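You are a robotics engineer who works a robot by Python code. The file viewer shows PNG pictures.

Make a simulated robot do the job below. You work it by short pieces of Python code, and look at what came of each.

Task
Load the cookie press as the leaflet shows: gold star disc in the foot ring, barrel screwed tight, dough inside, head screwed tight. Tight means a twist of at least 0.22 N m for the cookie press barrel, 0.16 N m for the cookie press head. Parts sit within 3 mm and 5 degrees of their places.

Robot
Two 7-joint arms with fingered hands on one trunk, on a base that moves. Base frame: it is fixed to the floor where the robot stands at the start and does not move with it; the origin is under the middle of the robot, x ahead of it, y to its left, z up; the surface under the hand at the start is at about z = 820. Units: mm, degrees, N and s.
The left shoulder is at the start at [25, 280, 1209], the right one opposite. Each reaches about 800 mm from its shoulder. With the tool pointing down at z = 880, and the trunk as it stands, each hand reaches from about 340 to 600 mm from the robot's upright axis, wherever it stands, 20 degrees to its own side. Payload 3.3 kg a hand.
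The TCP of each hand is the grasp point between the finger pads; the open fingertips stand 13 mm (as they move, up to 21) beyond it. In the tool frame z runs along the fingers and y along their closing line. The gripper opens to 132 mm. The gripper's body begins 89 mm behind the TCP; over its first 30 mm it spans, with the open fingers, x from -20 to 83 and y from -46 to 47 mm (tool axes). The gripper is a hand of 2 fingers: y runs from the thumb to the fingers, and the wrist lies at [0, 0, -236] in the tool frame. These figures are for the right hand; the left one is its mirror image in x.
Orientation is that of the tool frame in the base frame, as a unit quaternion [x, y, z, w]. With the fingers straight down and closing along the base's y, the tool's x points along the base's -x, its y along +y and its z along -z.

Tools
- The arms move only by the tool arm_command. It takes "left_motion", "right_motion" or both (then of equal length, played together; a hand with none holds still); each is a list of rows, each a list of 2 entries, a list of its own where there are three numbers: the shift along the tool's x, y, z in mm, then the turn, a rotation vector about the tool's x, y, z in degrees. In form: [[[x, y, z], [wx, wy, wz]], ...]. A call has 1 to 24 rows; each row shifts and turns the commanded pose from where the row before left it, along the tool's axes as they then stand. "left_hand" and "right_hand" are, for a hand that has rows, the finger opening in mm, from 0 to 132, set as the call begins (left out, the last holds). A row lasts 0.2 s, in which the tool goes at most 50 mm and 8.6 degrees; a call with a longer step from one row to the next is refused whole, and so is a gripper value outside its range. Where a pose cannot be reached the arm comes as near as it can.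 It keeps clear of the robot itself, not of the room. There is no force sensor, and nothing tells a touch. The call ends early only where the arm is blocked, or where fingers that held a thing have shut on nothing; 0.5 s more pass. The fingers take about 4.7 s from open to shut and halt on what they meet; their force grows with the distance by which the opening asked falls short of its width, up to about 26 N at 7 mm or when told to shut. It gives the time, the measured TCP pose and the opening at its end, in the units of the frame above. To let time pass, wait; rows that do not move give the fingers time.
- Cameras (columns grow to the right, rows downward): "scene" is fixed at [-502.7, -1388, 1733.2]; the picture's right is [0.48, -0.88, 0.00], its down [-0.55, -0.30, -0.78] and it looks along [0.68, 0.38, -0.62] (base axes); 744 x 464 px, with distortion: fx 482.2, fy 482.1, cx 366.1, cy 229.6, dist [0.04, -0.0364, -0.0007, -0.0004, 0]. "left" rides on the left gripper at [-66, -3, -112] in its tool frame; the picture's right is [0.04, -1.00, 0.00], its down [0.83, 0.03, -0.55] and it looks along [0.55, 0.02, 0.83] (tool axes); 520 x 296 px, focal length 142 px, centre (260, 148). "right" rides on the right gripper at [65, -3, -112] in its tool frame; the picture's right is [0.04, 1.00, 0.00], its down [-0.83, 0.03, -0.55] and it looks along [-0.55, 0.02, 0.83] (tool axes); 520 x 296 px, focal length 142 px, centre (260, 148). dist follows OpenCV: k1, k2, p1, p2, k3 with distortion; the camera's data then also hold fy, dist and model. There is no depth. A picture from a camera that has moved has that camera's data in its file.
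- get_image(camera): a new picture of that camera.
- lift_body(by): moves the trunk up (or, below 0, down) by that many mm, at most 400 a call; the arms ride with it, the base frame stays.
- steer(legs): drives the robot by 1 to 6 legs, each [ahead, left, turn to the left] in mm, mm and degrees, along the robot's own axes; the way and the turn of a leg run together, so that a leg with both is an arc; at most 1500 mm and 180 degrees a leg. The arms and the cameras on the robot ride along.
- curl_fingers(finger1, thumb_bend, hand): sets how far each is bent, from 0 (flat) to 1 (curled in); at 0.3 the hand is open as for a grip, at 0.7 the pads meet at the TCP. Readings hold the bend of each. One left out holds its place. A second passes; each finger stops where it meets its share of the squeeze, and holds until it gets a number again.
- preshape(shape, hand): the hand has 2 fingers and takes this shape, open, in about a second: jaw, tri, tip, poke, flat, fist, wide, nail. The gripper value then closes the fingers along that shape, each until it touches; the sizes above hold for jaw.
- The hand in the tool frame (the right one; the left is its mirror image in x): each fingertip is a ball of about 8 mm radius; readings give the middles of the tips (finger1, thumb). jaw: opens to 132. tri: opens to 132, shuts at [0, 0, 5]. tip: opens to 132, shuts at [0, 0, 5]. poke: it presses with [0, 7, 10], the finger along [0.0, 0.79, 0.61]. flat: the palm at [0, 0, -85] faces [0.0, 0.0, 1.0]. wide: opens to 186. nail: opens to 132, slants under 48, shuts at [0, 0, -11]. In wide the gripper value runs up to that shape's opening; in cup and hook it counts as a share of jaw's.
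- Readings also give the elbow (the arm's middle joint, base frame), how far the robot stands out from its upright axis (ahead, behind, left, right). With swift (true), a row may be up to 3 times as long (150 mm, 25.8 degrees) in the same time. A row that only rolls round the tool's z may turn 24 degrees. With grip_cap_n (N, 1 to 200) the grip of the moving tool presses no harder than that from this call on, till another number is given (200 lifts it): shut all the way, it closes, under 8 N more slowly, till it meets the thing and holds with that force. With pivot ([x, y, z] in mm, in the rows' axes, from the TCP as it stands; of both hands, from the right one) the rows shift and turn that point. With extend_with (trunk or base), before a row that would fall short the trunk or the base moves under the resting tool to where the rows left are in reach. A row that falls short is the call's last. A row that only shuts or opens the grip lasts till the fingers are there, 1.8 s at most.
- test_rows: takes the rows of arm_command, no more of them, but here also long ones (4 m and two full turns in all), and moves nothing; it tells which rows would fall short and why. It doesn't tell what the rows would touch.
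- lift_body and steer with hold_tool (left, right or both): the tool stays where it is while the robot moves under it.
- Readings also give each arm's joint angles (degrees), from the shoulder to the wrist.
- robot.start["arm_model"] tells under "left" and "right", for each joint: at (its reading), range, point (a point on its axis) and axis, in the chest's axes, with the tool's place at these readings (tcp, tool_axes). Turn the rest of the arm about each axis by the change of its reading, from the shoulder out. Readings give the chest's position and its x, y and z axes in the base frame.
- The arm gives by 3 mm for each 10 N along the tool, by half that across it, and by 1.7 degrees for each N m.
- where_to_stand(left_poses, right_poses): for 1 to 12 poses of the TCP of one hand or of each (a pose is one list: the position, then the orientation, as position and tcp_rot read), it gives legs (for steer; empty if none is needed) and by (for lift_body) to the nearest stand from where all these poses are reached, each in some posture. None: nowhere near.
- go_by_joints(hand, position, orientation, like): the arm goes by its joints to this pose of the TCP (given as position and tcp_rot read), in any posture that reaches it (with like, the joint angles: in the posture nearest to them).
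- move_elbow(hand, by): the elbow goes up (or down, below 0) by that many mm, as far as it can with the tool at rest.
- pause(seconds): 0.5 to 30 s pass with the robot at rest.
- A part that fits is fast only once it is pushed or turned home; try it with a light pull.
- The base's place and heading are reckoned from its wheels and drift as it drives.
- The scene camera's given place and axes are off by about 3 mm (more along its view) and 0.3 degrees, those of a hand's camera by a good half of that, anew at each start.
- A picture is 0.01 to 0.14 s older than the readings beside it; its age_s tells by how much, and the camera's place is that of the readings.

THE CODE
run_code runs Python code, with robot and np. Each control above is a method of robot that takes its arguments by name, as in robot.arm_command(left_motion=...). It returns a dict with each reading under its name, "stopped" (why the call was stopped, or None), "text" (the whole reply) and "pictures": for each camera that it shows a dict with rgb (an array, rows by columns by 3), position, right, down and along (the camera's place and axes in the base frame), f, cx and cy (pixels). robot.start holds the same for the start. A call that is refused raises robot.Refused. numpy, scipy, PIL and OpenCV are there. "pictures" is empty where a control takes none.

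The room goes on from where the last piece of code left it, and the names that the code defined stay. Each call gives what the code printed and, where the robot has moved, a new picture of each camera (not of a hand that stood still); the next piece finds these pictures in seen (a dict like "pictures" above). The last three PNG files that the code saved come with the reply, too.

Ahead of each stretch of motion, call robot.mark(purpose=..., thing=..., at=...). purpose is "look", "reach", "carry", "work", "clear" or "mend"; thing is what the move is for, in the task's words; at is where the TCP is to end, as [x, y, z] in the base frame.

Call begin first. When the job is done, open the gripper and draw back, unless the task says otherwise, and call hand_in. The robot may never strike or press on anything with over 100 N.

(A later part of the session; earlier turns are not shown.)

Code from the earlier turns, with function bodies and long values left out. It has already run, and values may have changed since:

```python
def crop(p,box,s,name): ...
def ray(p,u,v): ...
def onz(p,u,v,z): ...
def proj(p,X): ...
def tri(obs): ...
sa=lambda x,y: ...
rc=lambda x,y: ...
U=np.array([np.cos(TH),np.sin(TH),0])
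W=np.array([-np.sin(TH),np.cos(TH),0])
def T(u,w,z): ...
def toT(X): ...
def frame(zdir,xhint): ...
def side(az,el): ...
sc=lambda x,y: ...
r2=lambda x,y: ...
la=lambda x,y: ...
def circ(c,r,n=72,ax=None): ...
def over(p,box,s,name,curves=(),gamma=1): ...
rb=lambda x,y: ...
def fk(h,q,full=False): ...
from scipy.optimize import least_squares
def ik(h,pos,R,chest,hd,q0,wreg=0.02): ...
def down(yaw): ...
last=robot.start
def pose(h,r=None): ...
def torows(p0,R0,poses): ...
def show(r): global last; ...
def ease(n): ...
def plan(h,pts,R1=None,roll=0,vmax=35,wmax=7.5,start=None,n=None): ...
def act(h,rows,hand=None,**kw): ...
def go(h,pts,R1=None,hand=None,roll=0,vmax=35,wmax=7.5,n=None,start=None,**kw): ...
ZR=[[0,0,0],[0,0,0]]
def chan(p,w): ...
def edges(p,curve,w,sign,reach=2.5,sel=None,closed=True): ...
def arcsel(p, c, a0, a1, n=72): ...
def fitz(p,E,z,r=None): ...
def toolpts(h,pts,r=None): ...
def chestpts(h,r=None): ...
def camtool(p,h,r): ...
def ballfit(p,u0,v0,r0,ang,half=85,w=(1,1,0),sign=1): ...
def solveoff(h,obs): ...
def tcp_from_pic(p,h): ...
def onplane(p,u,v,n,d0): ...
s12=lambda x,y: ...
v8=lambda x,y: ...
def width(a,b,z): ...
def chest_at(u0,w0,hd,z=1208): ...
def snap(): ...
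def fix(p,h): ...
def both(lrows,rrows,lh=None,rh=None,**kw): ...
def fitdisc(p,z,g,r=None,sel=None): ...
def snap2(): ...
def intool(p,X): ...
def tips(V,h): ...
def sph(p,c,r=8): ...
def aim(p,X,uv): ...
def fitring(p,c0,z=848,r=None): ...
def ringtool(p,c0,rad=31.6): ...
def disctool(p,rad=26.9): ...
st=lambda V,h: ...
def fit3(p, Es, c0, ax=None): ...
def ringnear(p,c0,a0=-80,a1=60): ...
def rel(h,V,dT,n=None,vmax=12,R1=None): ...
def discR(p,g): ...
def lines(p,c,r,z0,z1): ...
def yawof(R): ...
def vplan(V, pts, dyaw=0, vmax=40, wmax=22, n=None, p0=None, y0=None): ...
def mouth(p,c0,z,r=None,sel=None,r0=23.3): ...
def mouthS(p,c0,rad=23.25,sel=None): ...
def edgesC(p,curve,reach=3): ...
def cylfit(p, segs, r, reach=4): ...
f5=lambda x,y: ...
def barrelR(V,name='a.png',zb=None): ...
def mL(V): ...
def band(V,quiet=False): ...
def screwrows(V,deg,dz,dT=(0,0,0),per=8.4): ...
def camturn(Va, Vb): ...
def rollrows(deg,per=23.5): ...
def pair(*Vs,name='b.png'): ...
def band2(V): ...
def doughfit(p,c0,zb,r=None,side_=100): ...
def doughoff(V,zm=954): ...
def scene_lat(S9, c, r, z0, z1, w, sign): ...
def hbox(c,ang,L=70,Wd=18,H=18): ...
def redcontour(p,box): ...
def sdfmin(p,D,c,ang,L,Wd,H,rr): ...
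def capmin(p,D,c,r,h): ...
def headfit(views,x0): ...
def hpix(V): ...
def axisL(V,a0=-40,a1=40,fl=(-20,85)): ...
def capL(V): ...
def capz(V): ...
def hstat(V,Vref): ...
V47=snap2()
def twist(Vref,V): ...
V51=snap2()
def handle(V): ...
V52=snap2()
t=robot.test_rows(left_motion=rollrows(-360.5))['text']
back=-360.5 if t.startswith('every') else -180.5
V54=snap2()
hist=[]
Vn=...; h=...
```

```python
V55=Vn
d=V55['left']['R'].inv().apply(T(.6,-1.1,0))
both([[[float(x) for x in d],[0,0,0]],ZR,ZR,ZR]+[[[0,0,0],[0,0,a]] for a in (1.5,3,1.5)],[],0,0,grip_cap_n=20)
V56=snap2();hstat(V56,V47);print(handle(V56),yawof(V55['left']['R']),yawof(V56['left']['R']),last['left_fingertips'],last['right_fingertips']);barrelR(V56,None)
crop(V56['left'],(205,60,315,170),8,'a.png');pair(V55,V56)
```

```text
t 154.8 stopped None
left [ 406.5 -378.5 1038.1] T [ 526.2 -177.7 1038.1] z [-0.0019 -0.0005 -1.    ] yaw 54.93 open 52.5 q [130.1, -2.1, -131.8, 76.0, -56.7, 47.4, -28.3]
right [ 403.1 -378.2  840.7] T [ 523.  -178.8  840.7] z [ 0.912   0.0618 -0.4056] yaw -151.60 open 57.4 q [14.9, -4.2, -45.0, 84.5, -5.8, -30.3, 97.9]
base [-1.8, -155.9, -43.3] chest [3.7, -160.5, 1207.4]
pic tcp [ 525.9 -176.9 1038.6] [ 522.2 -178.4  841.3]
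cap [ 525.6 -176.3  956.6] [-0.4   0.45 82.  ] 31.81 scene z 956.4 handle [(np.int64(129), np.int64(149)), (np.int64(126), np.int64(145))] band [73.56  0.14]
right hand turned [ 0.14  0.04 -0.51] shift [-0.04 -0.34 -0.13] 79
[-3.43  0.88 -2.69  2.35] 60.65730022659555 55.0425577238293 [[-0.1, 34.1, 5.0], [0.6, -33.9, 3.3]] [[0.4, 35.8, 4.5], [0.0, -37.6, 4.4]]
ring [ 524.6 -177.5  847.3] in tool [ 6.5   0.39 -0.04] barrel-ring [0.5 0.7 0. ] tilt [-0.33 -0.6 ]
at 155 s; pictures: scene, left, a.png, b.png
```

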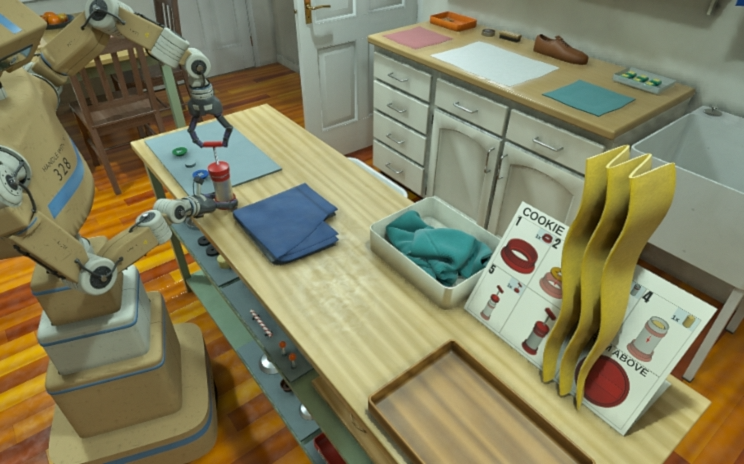

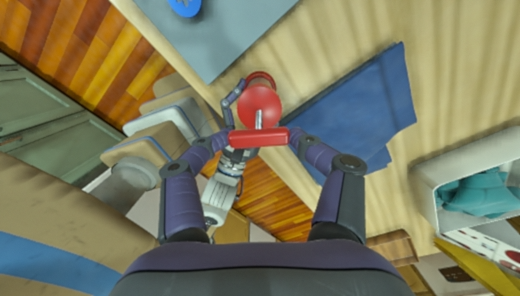

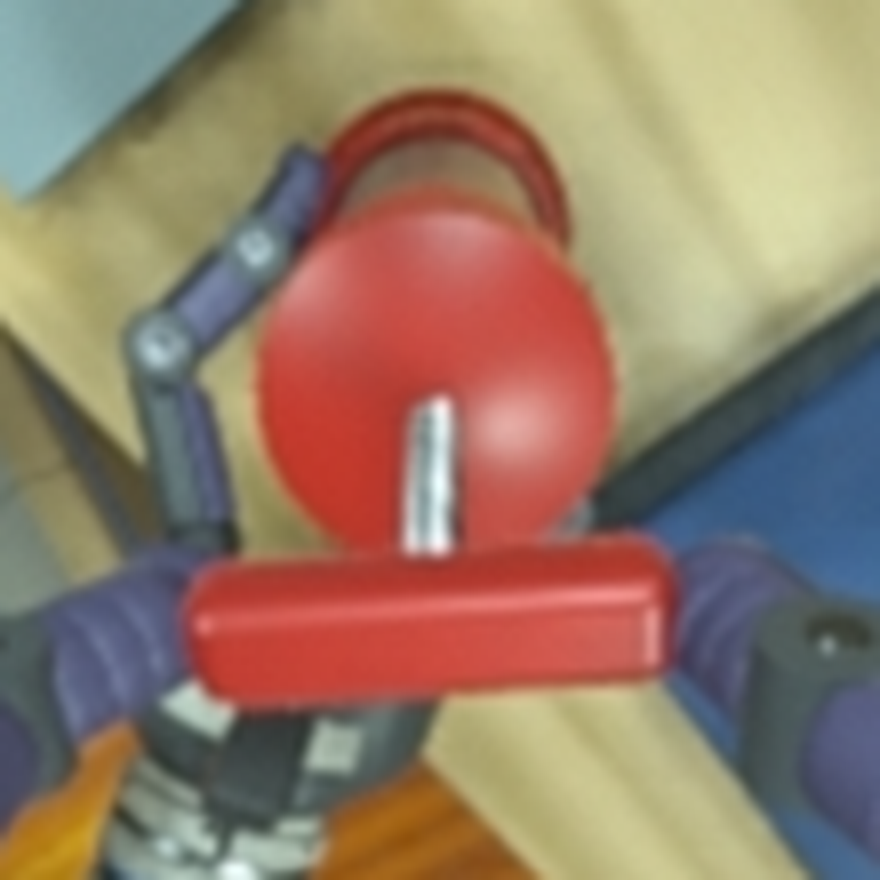

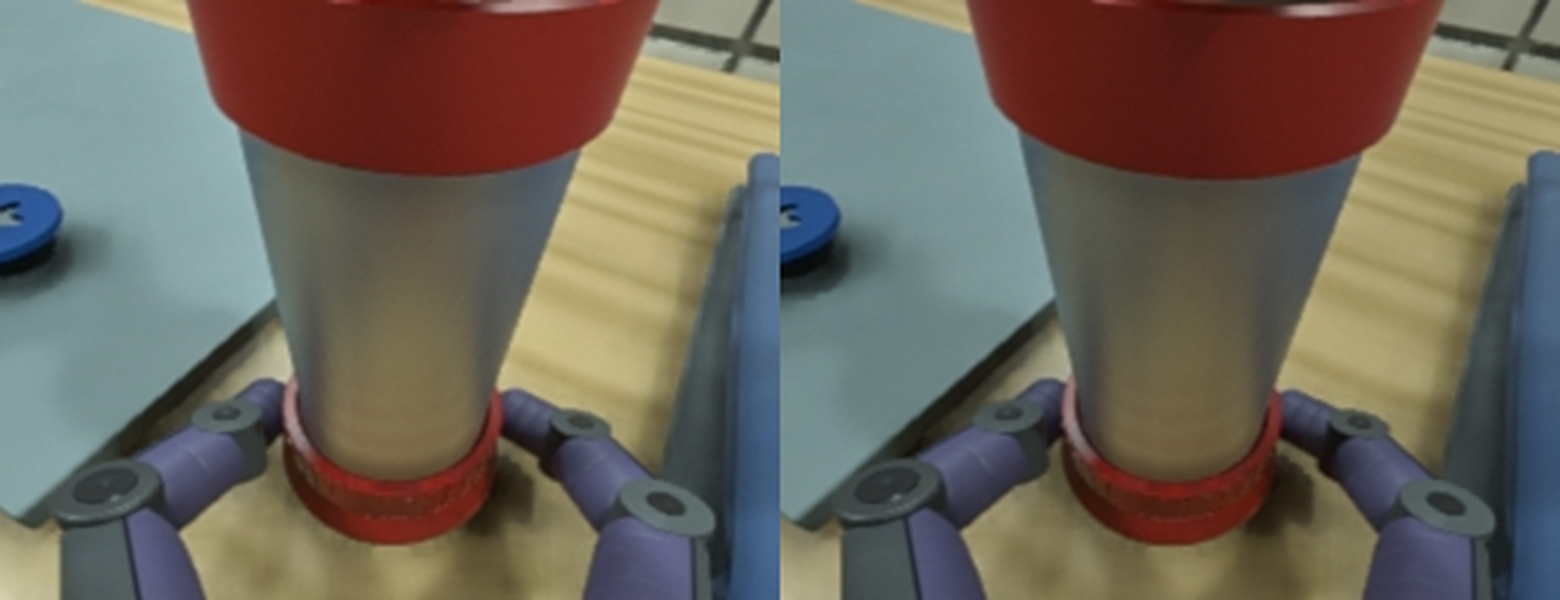

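```python
act('left',[[[0,0,0],[0,0,a]] for a in (1.5,2.5,1)])
V57=snap2();hstat(V57,V47);print(handle(V57),yawof(V57['left']['R']));barrelR(V57,None)
crop(V57['left'],(205,60,315,170),8,'a.png')
```

```text
t 155.6 stopped None
left [ 406.9 -378.9 1037.8] T [ 526.8 -177.9 1037.8] z [-0.002  -0.0004 -1.    ] yaw 49.84 open 52.5 q [130.4, -2.4, -132.9, 76.0, -55.2, 48.1, -32.9]
right [ 403.1 -378.2  840.8] T [ 523.  -178.8  840.8] z [ 0.912   0.0618 -0.4056] yaw -151.60 open 57.4 q [15.0, -4.3, -45.0, 84.4, -5.8, -30.3, 97.9]
base [-1.8, -155.9, -43.3] chest [3.4, -160.3, 1207.4]
pic tcp [ 525.9 -177.  1038.7] [ 522.1 -178.5  841.3]
cap [ 525.6 -176.3  956.7] [-0.59  0.63 82.  ] 32.03 scene z 956.4 handle [(np.int64(129), np.int64(148)), (np.int64(127), np.int64(145))] band [73.63 -0.07]
right hand turned [ 0.15  0.04 -0.54] shift [-0.07 -0.43 -0.07] 79
[-2.83  0.77 -1.81  1.67] 49.681068063911006
ring [ 524.7 -177.7  847.3] in tool [ 6.49  0.56 -0.05] barrel-ring [0.5 0.8 0. ] tilt [-0.25 -0.57]
at 156 s; pictures: scene, left, a.png
```

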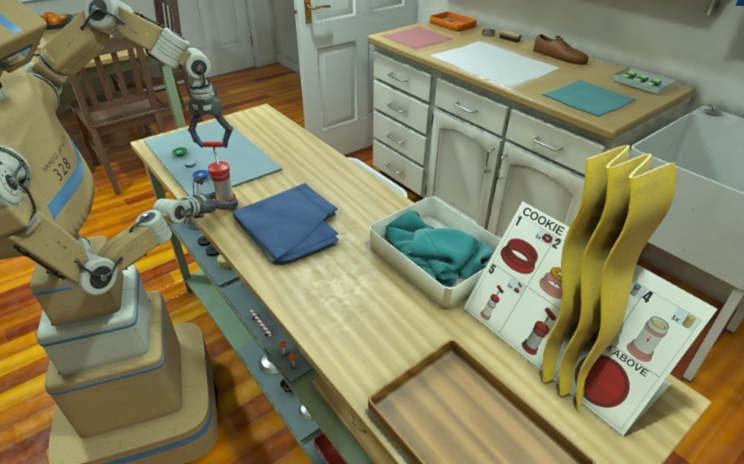

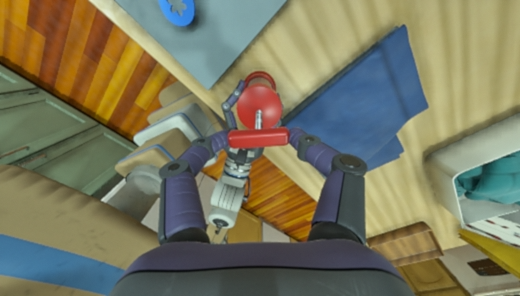

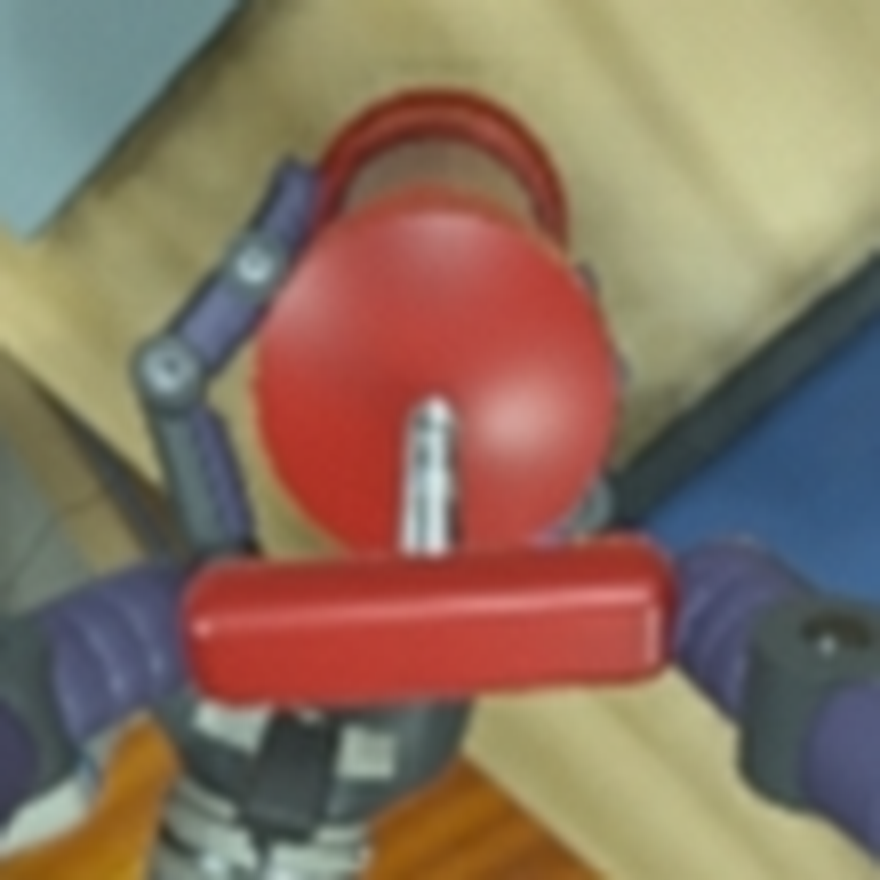

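```python
ycmd=49.55;Vn=V57
for i in range(6):
    act('left',[[[0,0,0],[0,0,a]] for a in (2,3.5,1.5)]);ycmd-=7
    Vn=snap2();hstat(Vn,V47);h=handle(Vn);b_=band2(Vn);tw=twist(V47,Vn);print('>>',h,tw,'lag',round(yawof(Vn['left']['R'])-ycmd,2),round(yawof(pose('left')[1])-ycmd,2));barrelR(Vn,None)
    if tw<-.8 or abs(h[3])>3.6 or last['left_opening']<50.5 or abs(b_[0]-73.7)>1.2 or abs(b_[1]+.4)>1.8 or last['stopped']:break
V58=Vn
crop(Vn['left'],(205,60,315,170),8,'a.png');pair(V57,Vn)
```

```text
t 156.5 stopped None
left [ 407.8 -376.7 1037.4] T [ 526.7 -175.5 1037.4] z [ 0.0016  0.0023 -1.    ] yaw 43.41 open 52.5 q [130.0, -2.3, -131.8, 75.4, -57.5, 47.6, -40.4]
right [ 403.2 -378.2  840.7] T [ 523.1 -178.8  840.7] z [ 0.9134  0.0569 -0.403 ] yaw -152.15 open 57.4 q [14.8, -4.5, -45.2, 84.6, -4.9, -30.6, 97.6]
base [-1.8, -155.9, -43.3] chest [3.7, -161.2, 1208.0]
pic tcp [ 525.5 -177.5 1039. ] [ 523.1 -176.9  841.5]
cap [ 525.2 -176.6  957. ] [-0.25  0.66 82.  ] 32.21 scene z 957.0 handle [(np.int64(130), np.int64(149)), (np.int64(126), np.int64(145))] band [73.71  0.87]
right hand turned [ 0.23 -0.   -1.05] shift [ 0.08 -0.56 -0.23] 79
>> [-2.56  0.6  -1.35  3.19] -1.05 lag 1.08 0.86
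ring [ 525.1 -175.4  847.5] in tool [ 6.45 -0.41 -0.14] barrel-ring [0.5 0.6 0. ] tilt [-0.36 -0.49]
at 157 s; pictures: scene, left, a.png, b.png
```

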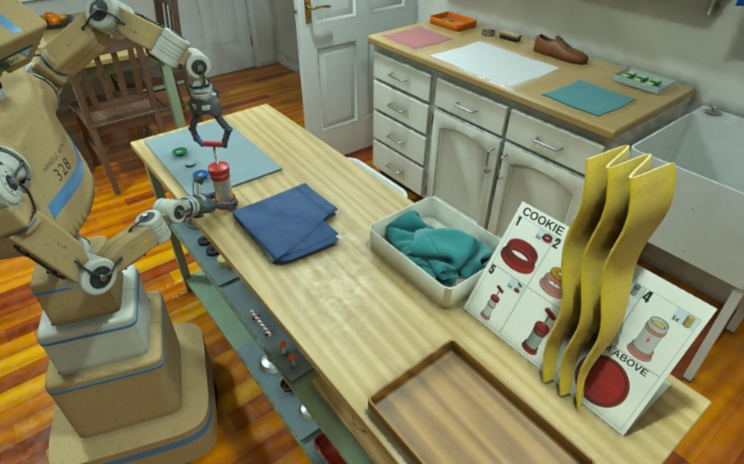

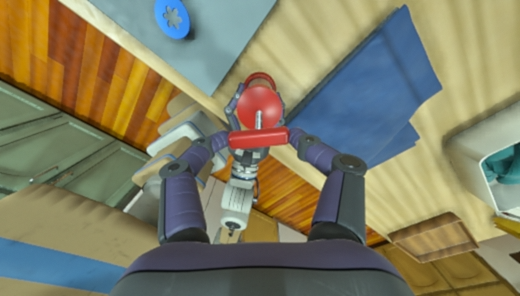

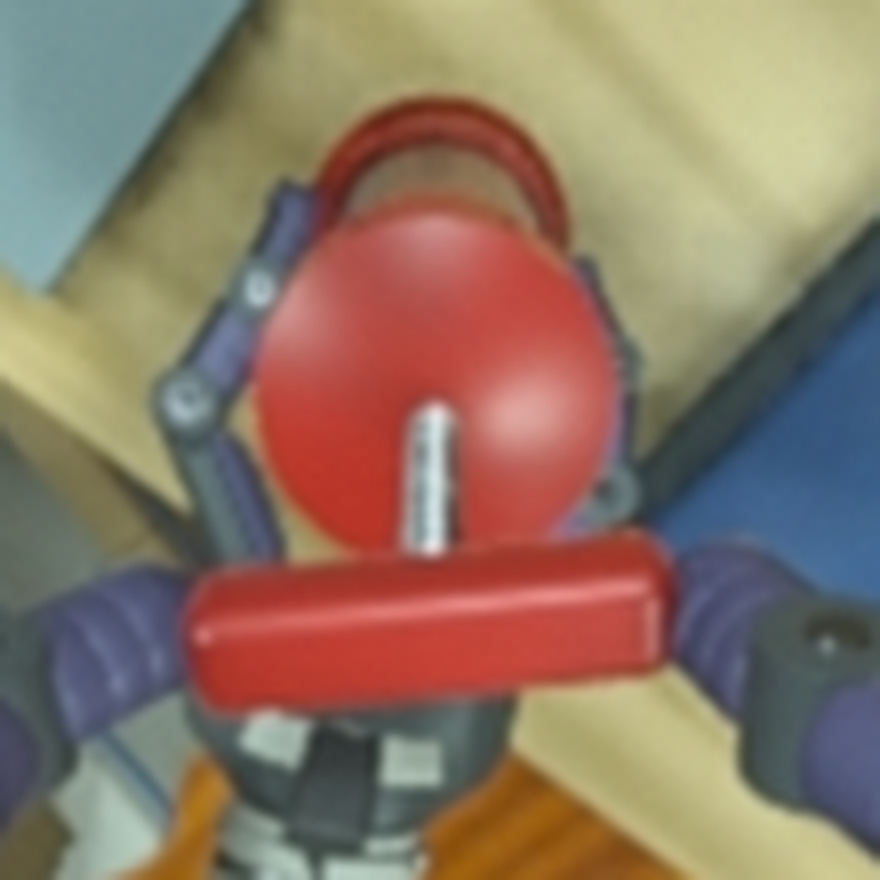

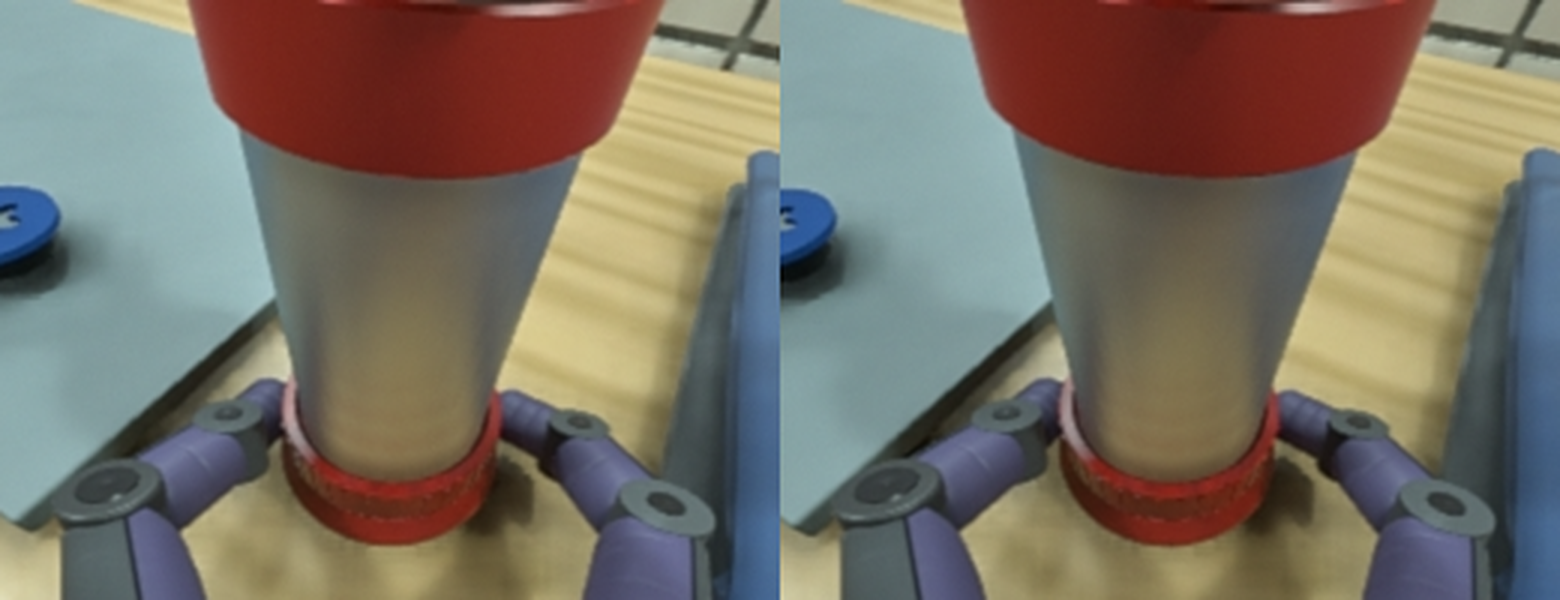

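```python
robot.mark(purpose='clear',thing='cookie press head',at=list(T(470,-70,1100)))
both([ZR,ZR],[ZR,ZR],80,0,grip_cap_n=5)
V59=snap2();hstat(V59,V47);print(handle(V59),yawof(V59['left']['R']))
p0,R0=st(V59,'left');up=[(p0+[0,0,8],R0),(p0+[0,0,26],R0)]
lr=torows(p0,R0,up)+plan('left',[T(519,-163,1088),T(470,-70,1100)],vmax=26,start=up[-1])
q0,Q0=st(V59,'right')
rr=[ZR,ZR,ZR]+plan('right',[q0+Q0.apply([12,0,-100])],vmax=26,start=(q0,Q0))
n=max(len(lr),len(rr));lr+=[ZR]*(n-len(lr));rr+=[ZR]*(n-len(rr))
t=robot.test_rows(left_motion=lr,right_motion=rr)['text'];print(t)
if t.startswith('every') and last['left_opening']>66:
    both(lr,rr,110,82);V60=snap2()
    crop(V60['scene'],(160,100,280,220),8,'c.png');crop(V60['left'],(0,0,520,296),2.5,'a.png');crop(V60['right'],(130,0,390,200),4,'b.png')
```

```text
t 158.1 stopped None
left [ 406.8 -377.8 1035.8] T [ 526.2 -176.9 1035.8] z [ 0.0036  0.0026 -1.    ] yaw 42.49 open 79.5 q [130.0, -2.4, -132.0, 75.5, -57.1, 47.6, -41.3]
right [ 402.9 -377.9  840.9] T [ 522.7 -178.6  840.9] z [ 0.9123  0.0723 -0.4031] yaw -150.86 open 59.0 q [15.1, -4.1, -44.9, 84.6, -6.5, -30.4, 98.1]
base [-1.8, -155.9, -43.3] chest [4.0, -161.6, 1208.0]
pic tcp [ 527.8 -176.9 1037.7] [ 523.4 -178.3  840.8]
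cap [ 527.5 -176.2  955.7] [-0.05  0.41 82.  ] 32.23 scene z 956.6 handle [(np.int64(133), np.int64(152)), (np.int64(125), np.int64(164))] band [73.62 -0.08]
right hand turned [ 0.01 -0.   -0.04] shift [-0.07 -0.04 -0.01] 79
[-1.61  0.56 -1.58  9.03] 42.40776714523985
every row is in reach
left fingertips at the last pose, as now bent (base frame): [[383.0, -211.0, 1094.0], [414.0, -303.0, 1095.0]]
right fingertips at the last pose, as now bent (base frame): [[325.0, -423.0, 889.0], [319.0, -347.0, 889.0]]
t 160.5 stopped None
left [ 396.6 -254.7 1100.1] T [ 466.3  -68.9 1100.1] z [ 0.0036  0.0026 -1.    ] yaw 42.49 open 108.7 q [146.5, 19.8, -124.6, 107.3, -63.2, 45.0, -36.4]
right [ 318.3 -387.3  891.6] T [ 449.5 -222.   891.6] z [ 0.9123  0.0723 -0.4031] yaw -150.86 open 81.7 q [6.1, 8.2, -42.3, 113.3, -12.2, -43.4, 104.5]
base [-1.8, -155.9, -43.3] chest [3.2, -161.2, 1208.1]
pic tcp [ 466.1  -68.4 1101.1] [ 449.2 -221.6  891.5]
at 161 s; pictures: scene, right, left, c.png, a.png, b.png
```

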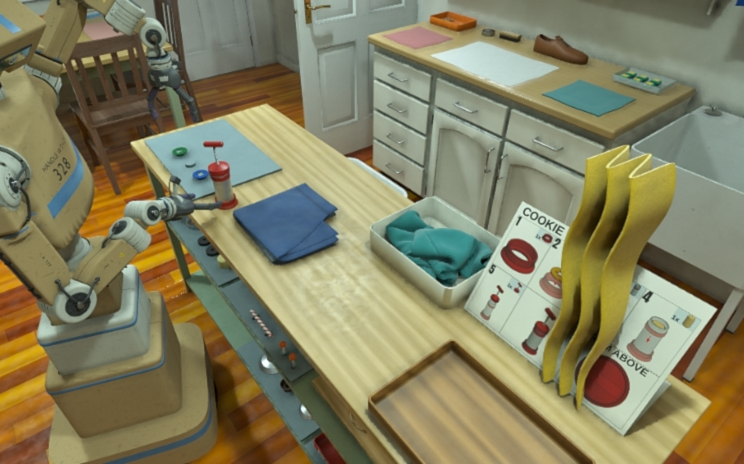

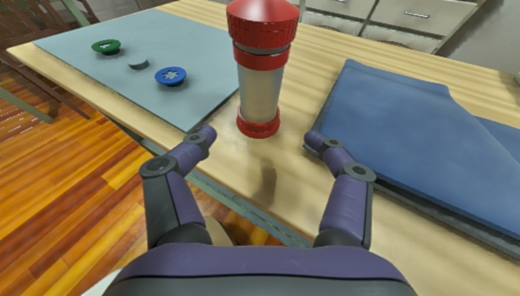

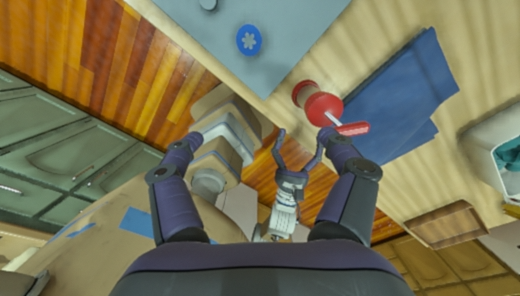

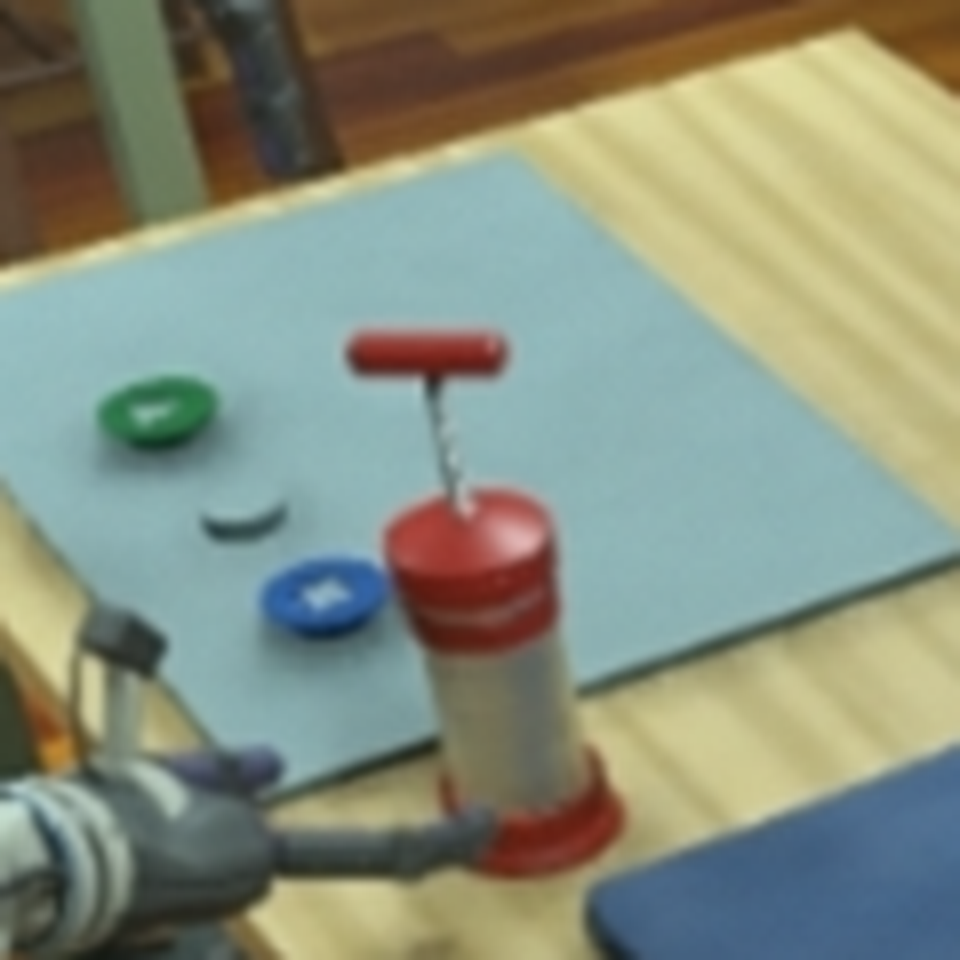

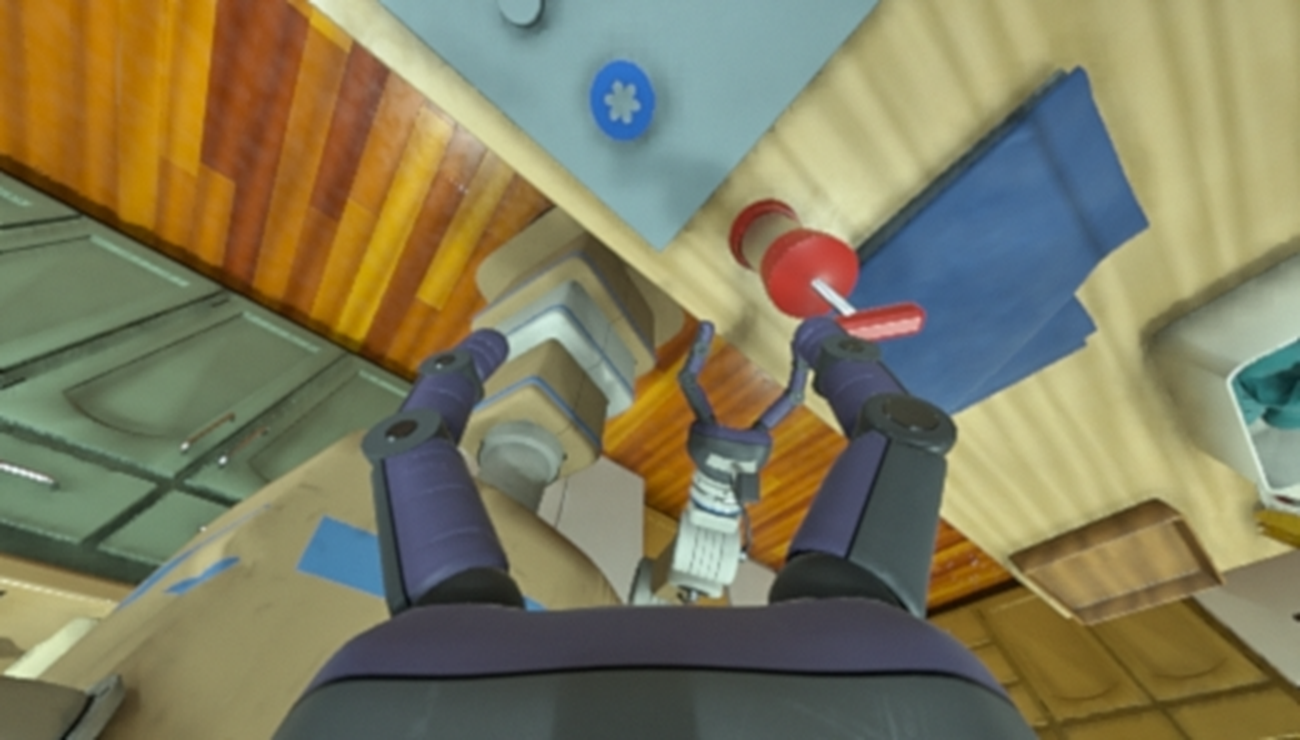

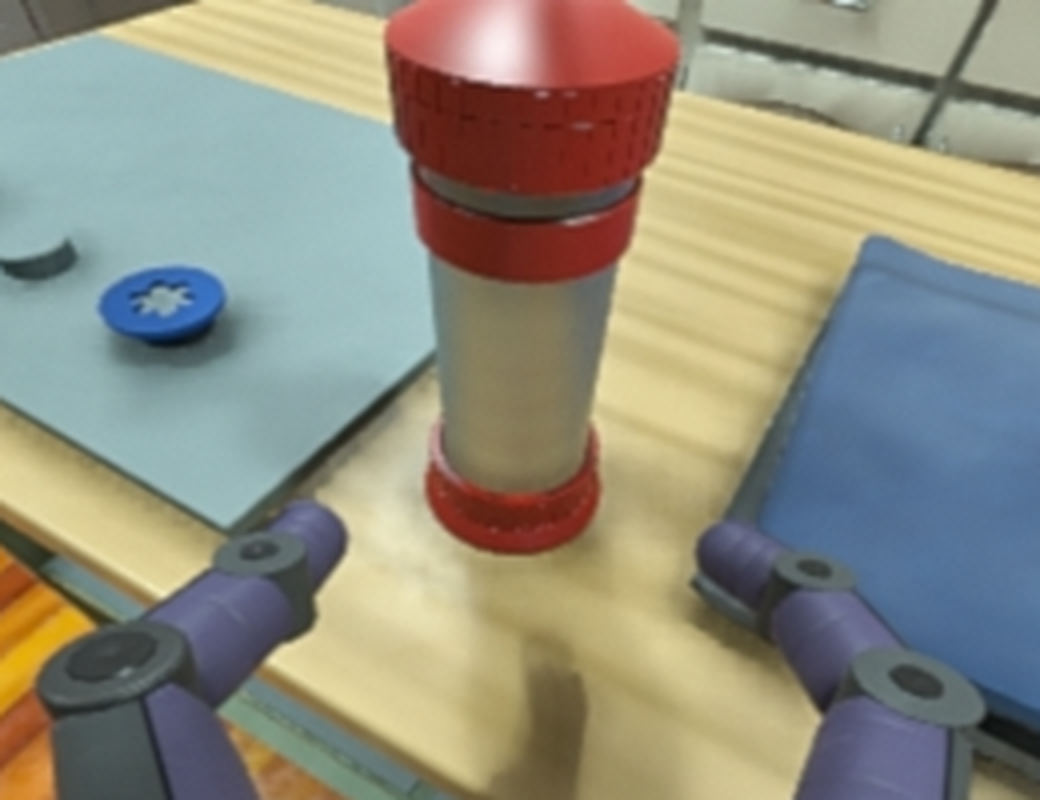

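```python
p=V60['left'];E=redcontour(p,np.array((338,117,376,141)));E=E[(E[:,0]>346)&~((E[:,0]<354)&(E[:,1]>132))][::2];D=np.array([ray(p,*e)[1] for e in E])
c0=onz(p,351,129,1033)
s=least_squares(lambda x:sdfmin(p,D,c0+np.r_[x[:2],0],-39+x[2],56.3,14,14,4.7)-x[3],np.zeros(4),loss='cauchy',f_scale=.5)
print('handle now',round(-39+s.x[2],1),toT(c0+np.r_[s.x[:2],0]),'at release',round(yawof(V59['left']['R'])-90+handle(V59)[3],1))
print('cap z',capz(V58),capz(V59),capz(V60))
p=V60['right'];f4=lambda x,y:np.array([130+x/4-.5,y/4-.5])
at,ax=cylfit(p,[(f4(431,280),f4(441,410)),(f4(612,290),f4(594,410))],26.3,3);print('tilt',np.degrees([ax@U,ax@W]),toT(at(880)))
```

```text
handle now -37.9 [ 526.9 -176.7 1033. ] at release -38.6
cap z 957.0 956.6 956.6
tilt [ 0.54 -0.22] [ 525.6 -177.1  880. ]
at 161 s; pictures: none, as the robot has not moved
```

Request:
hand_in()

```text
Handed in.
```

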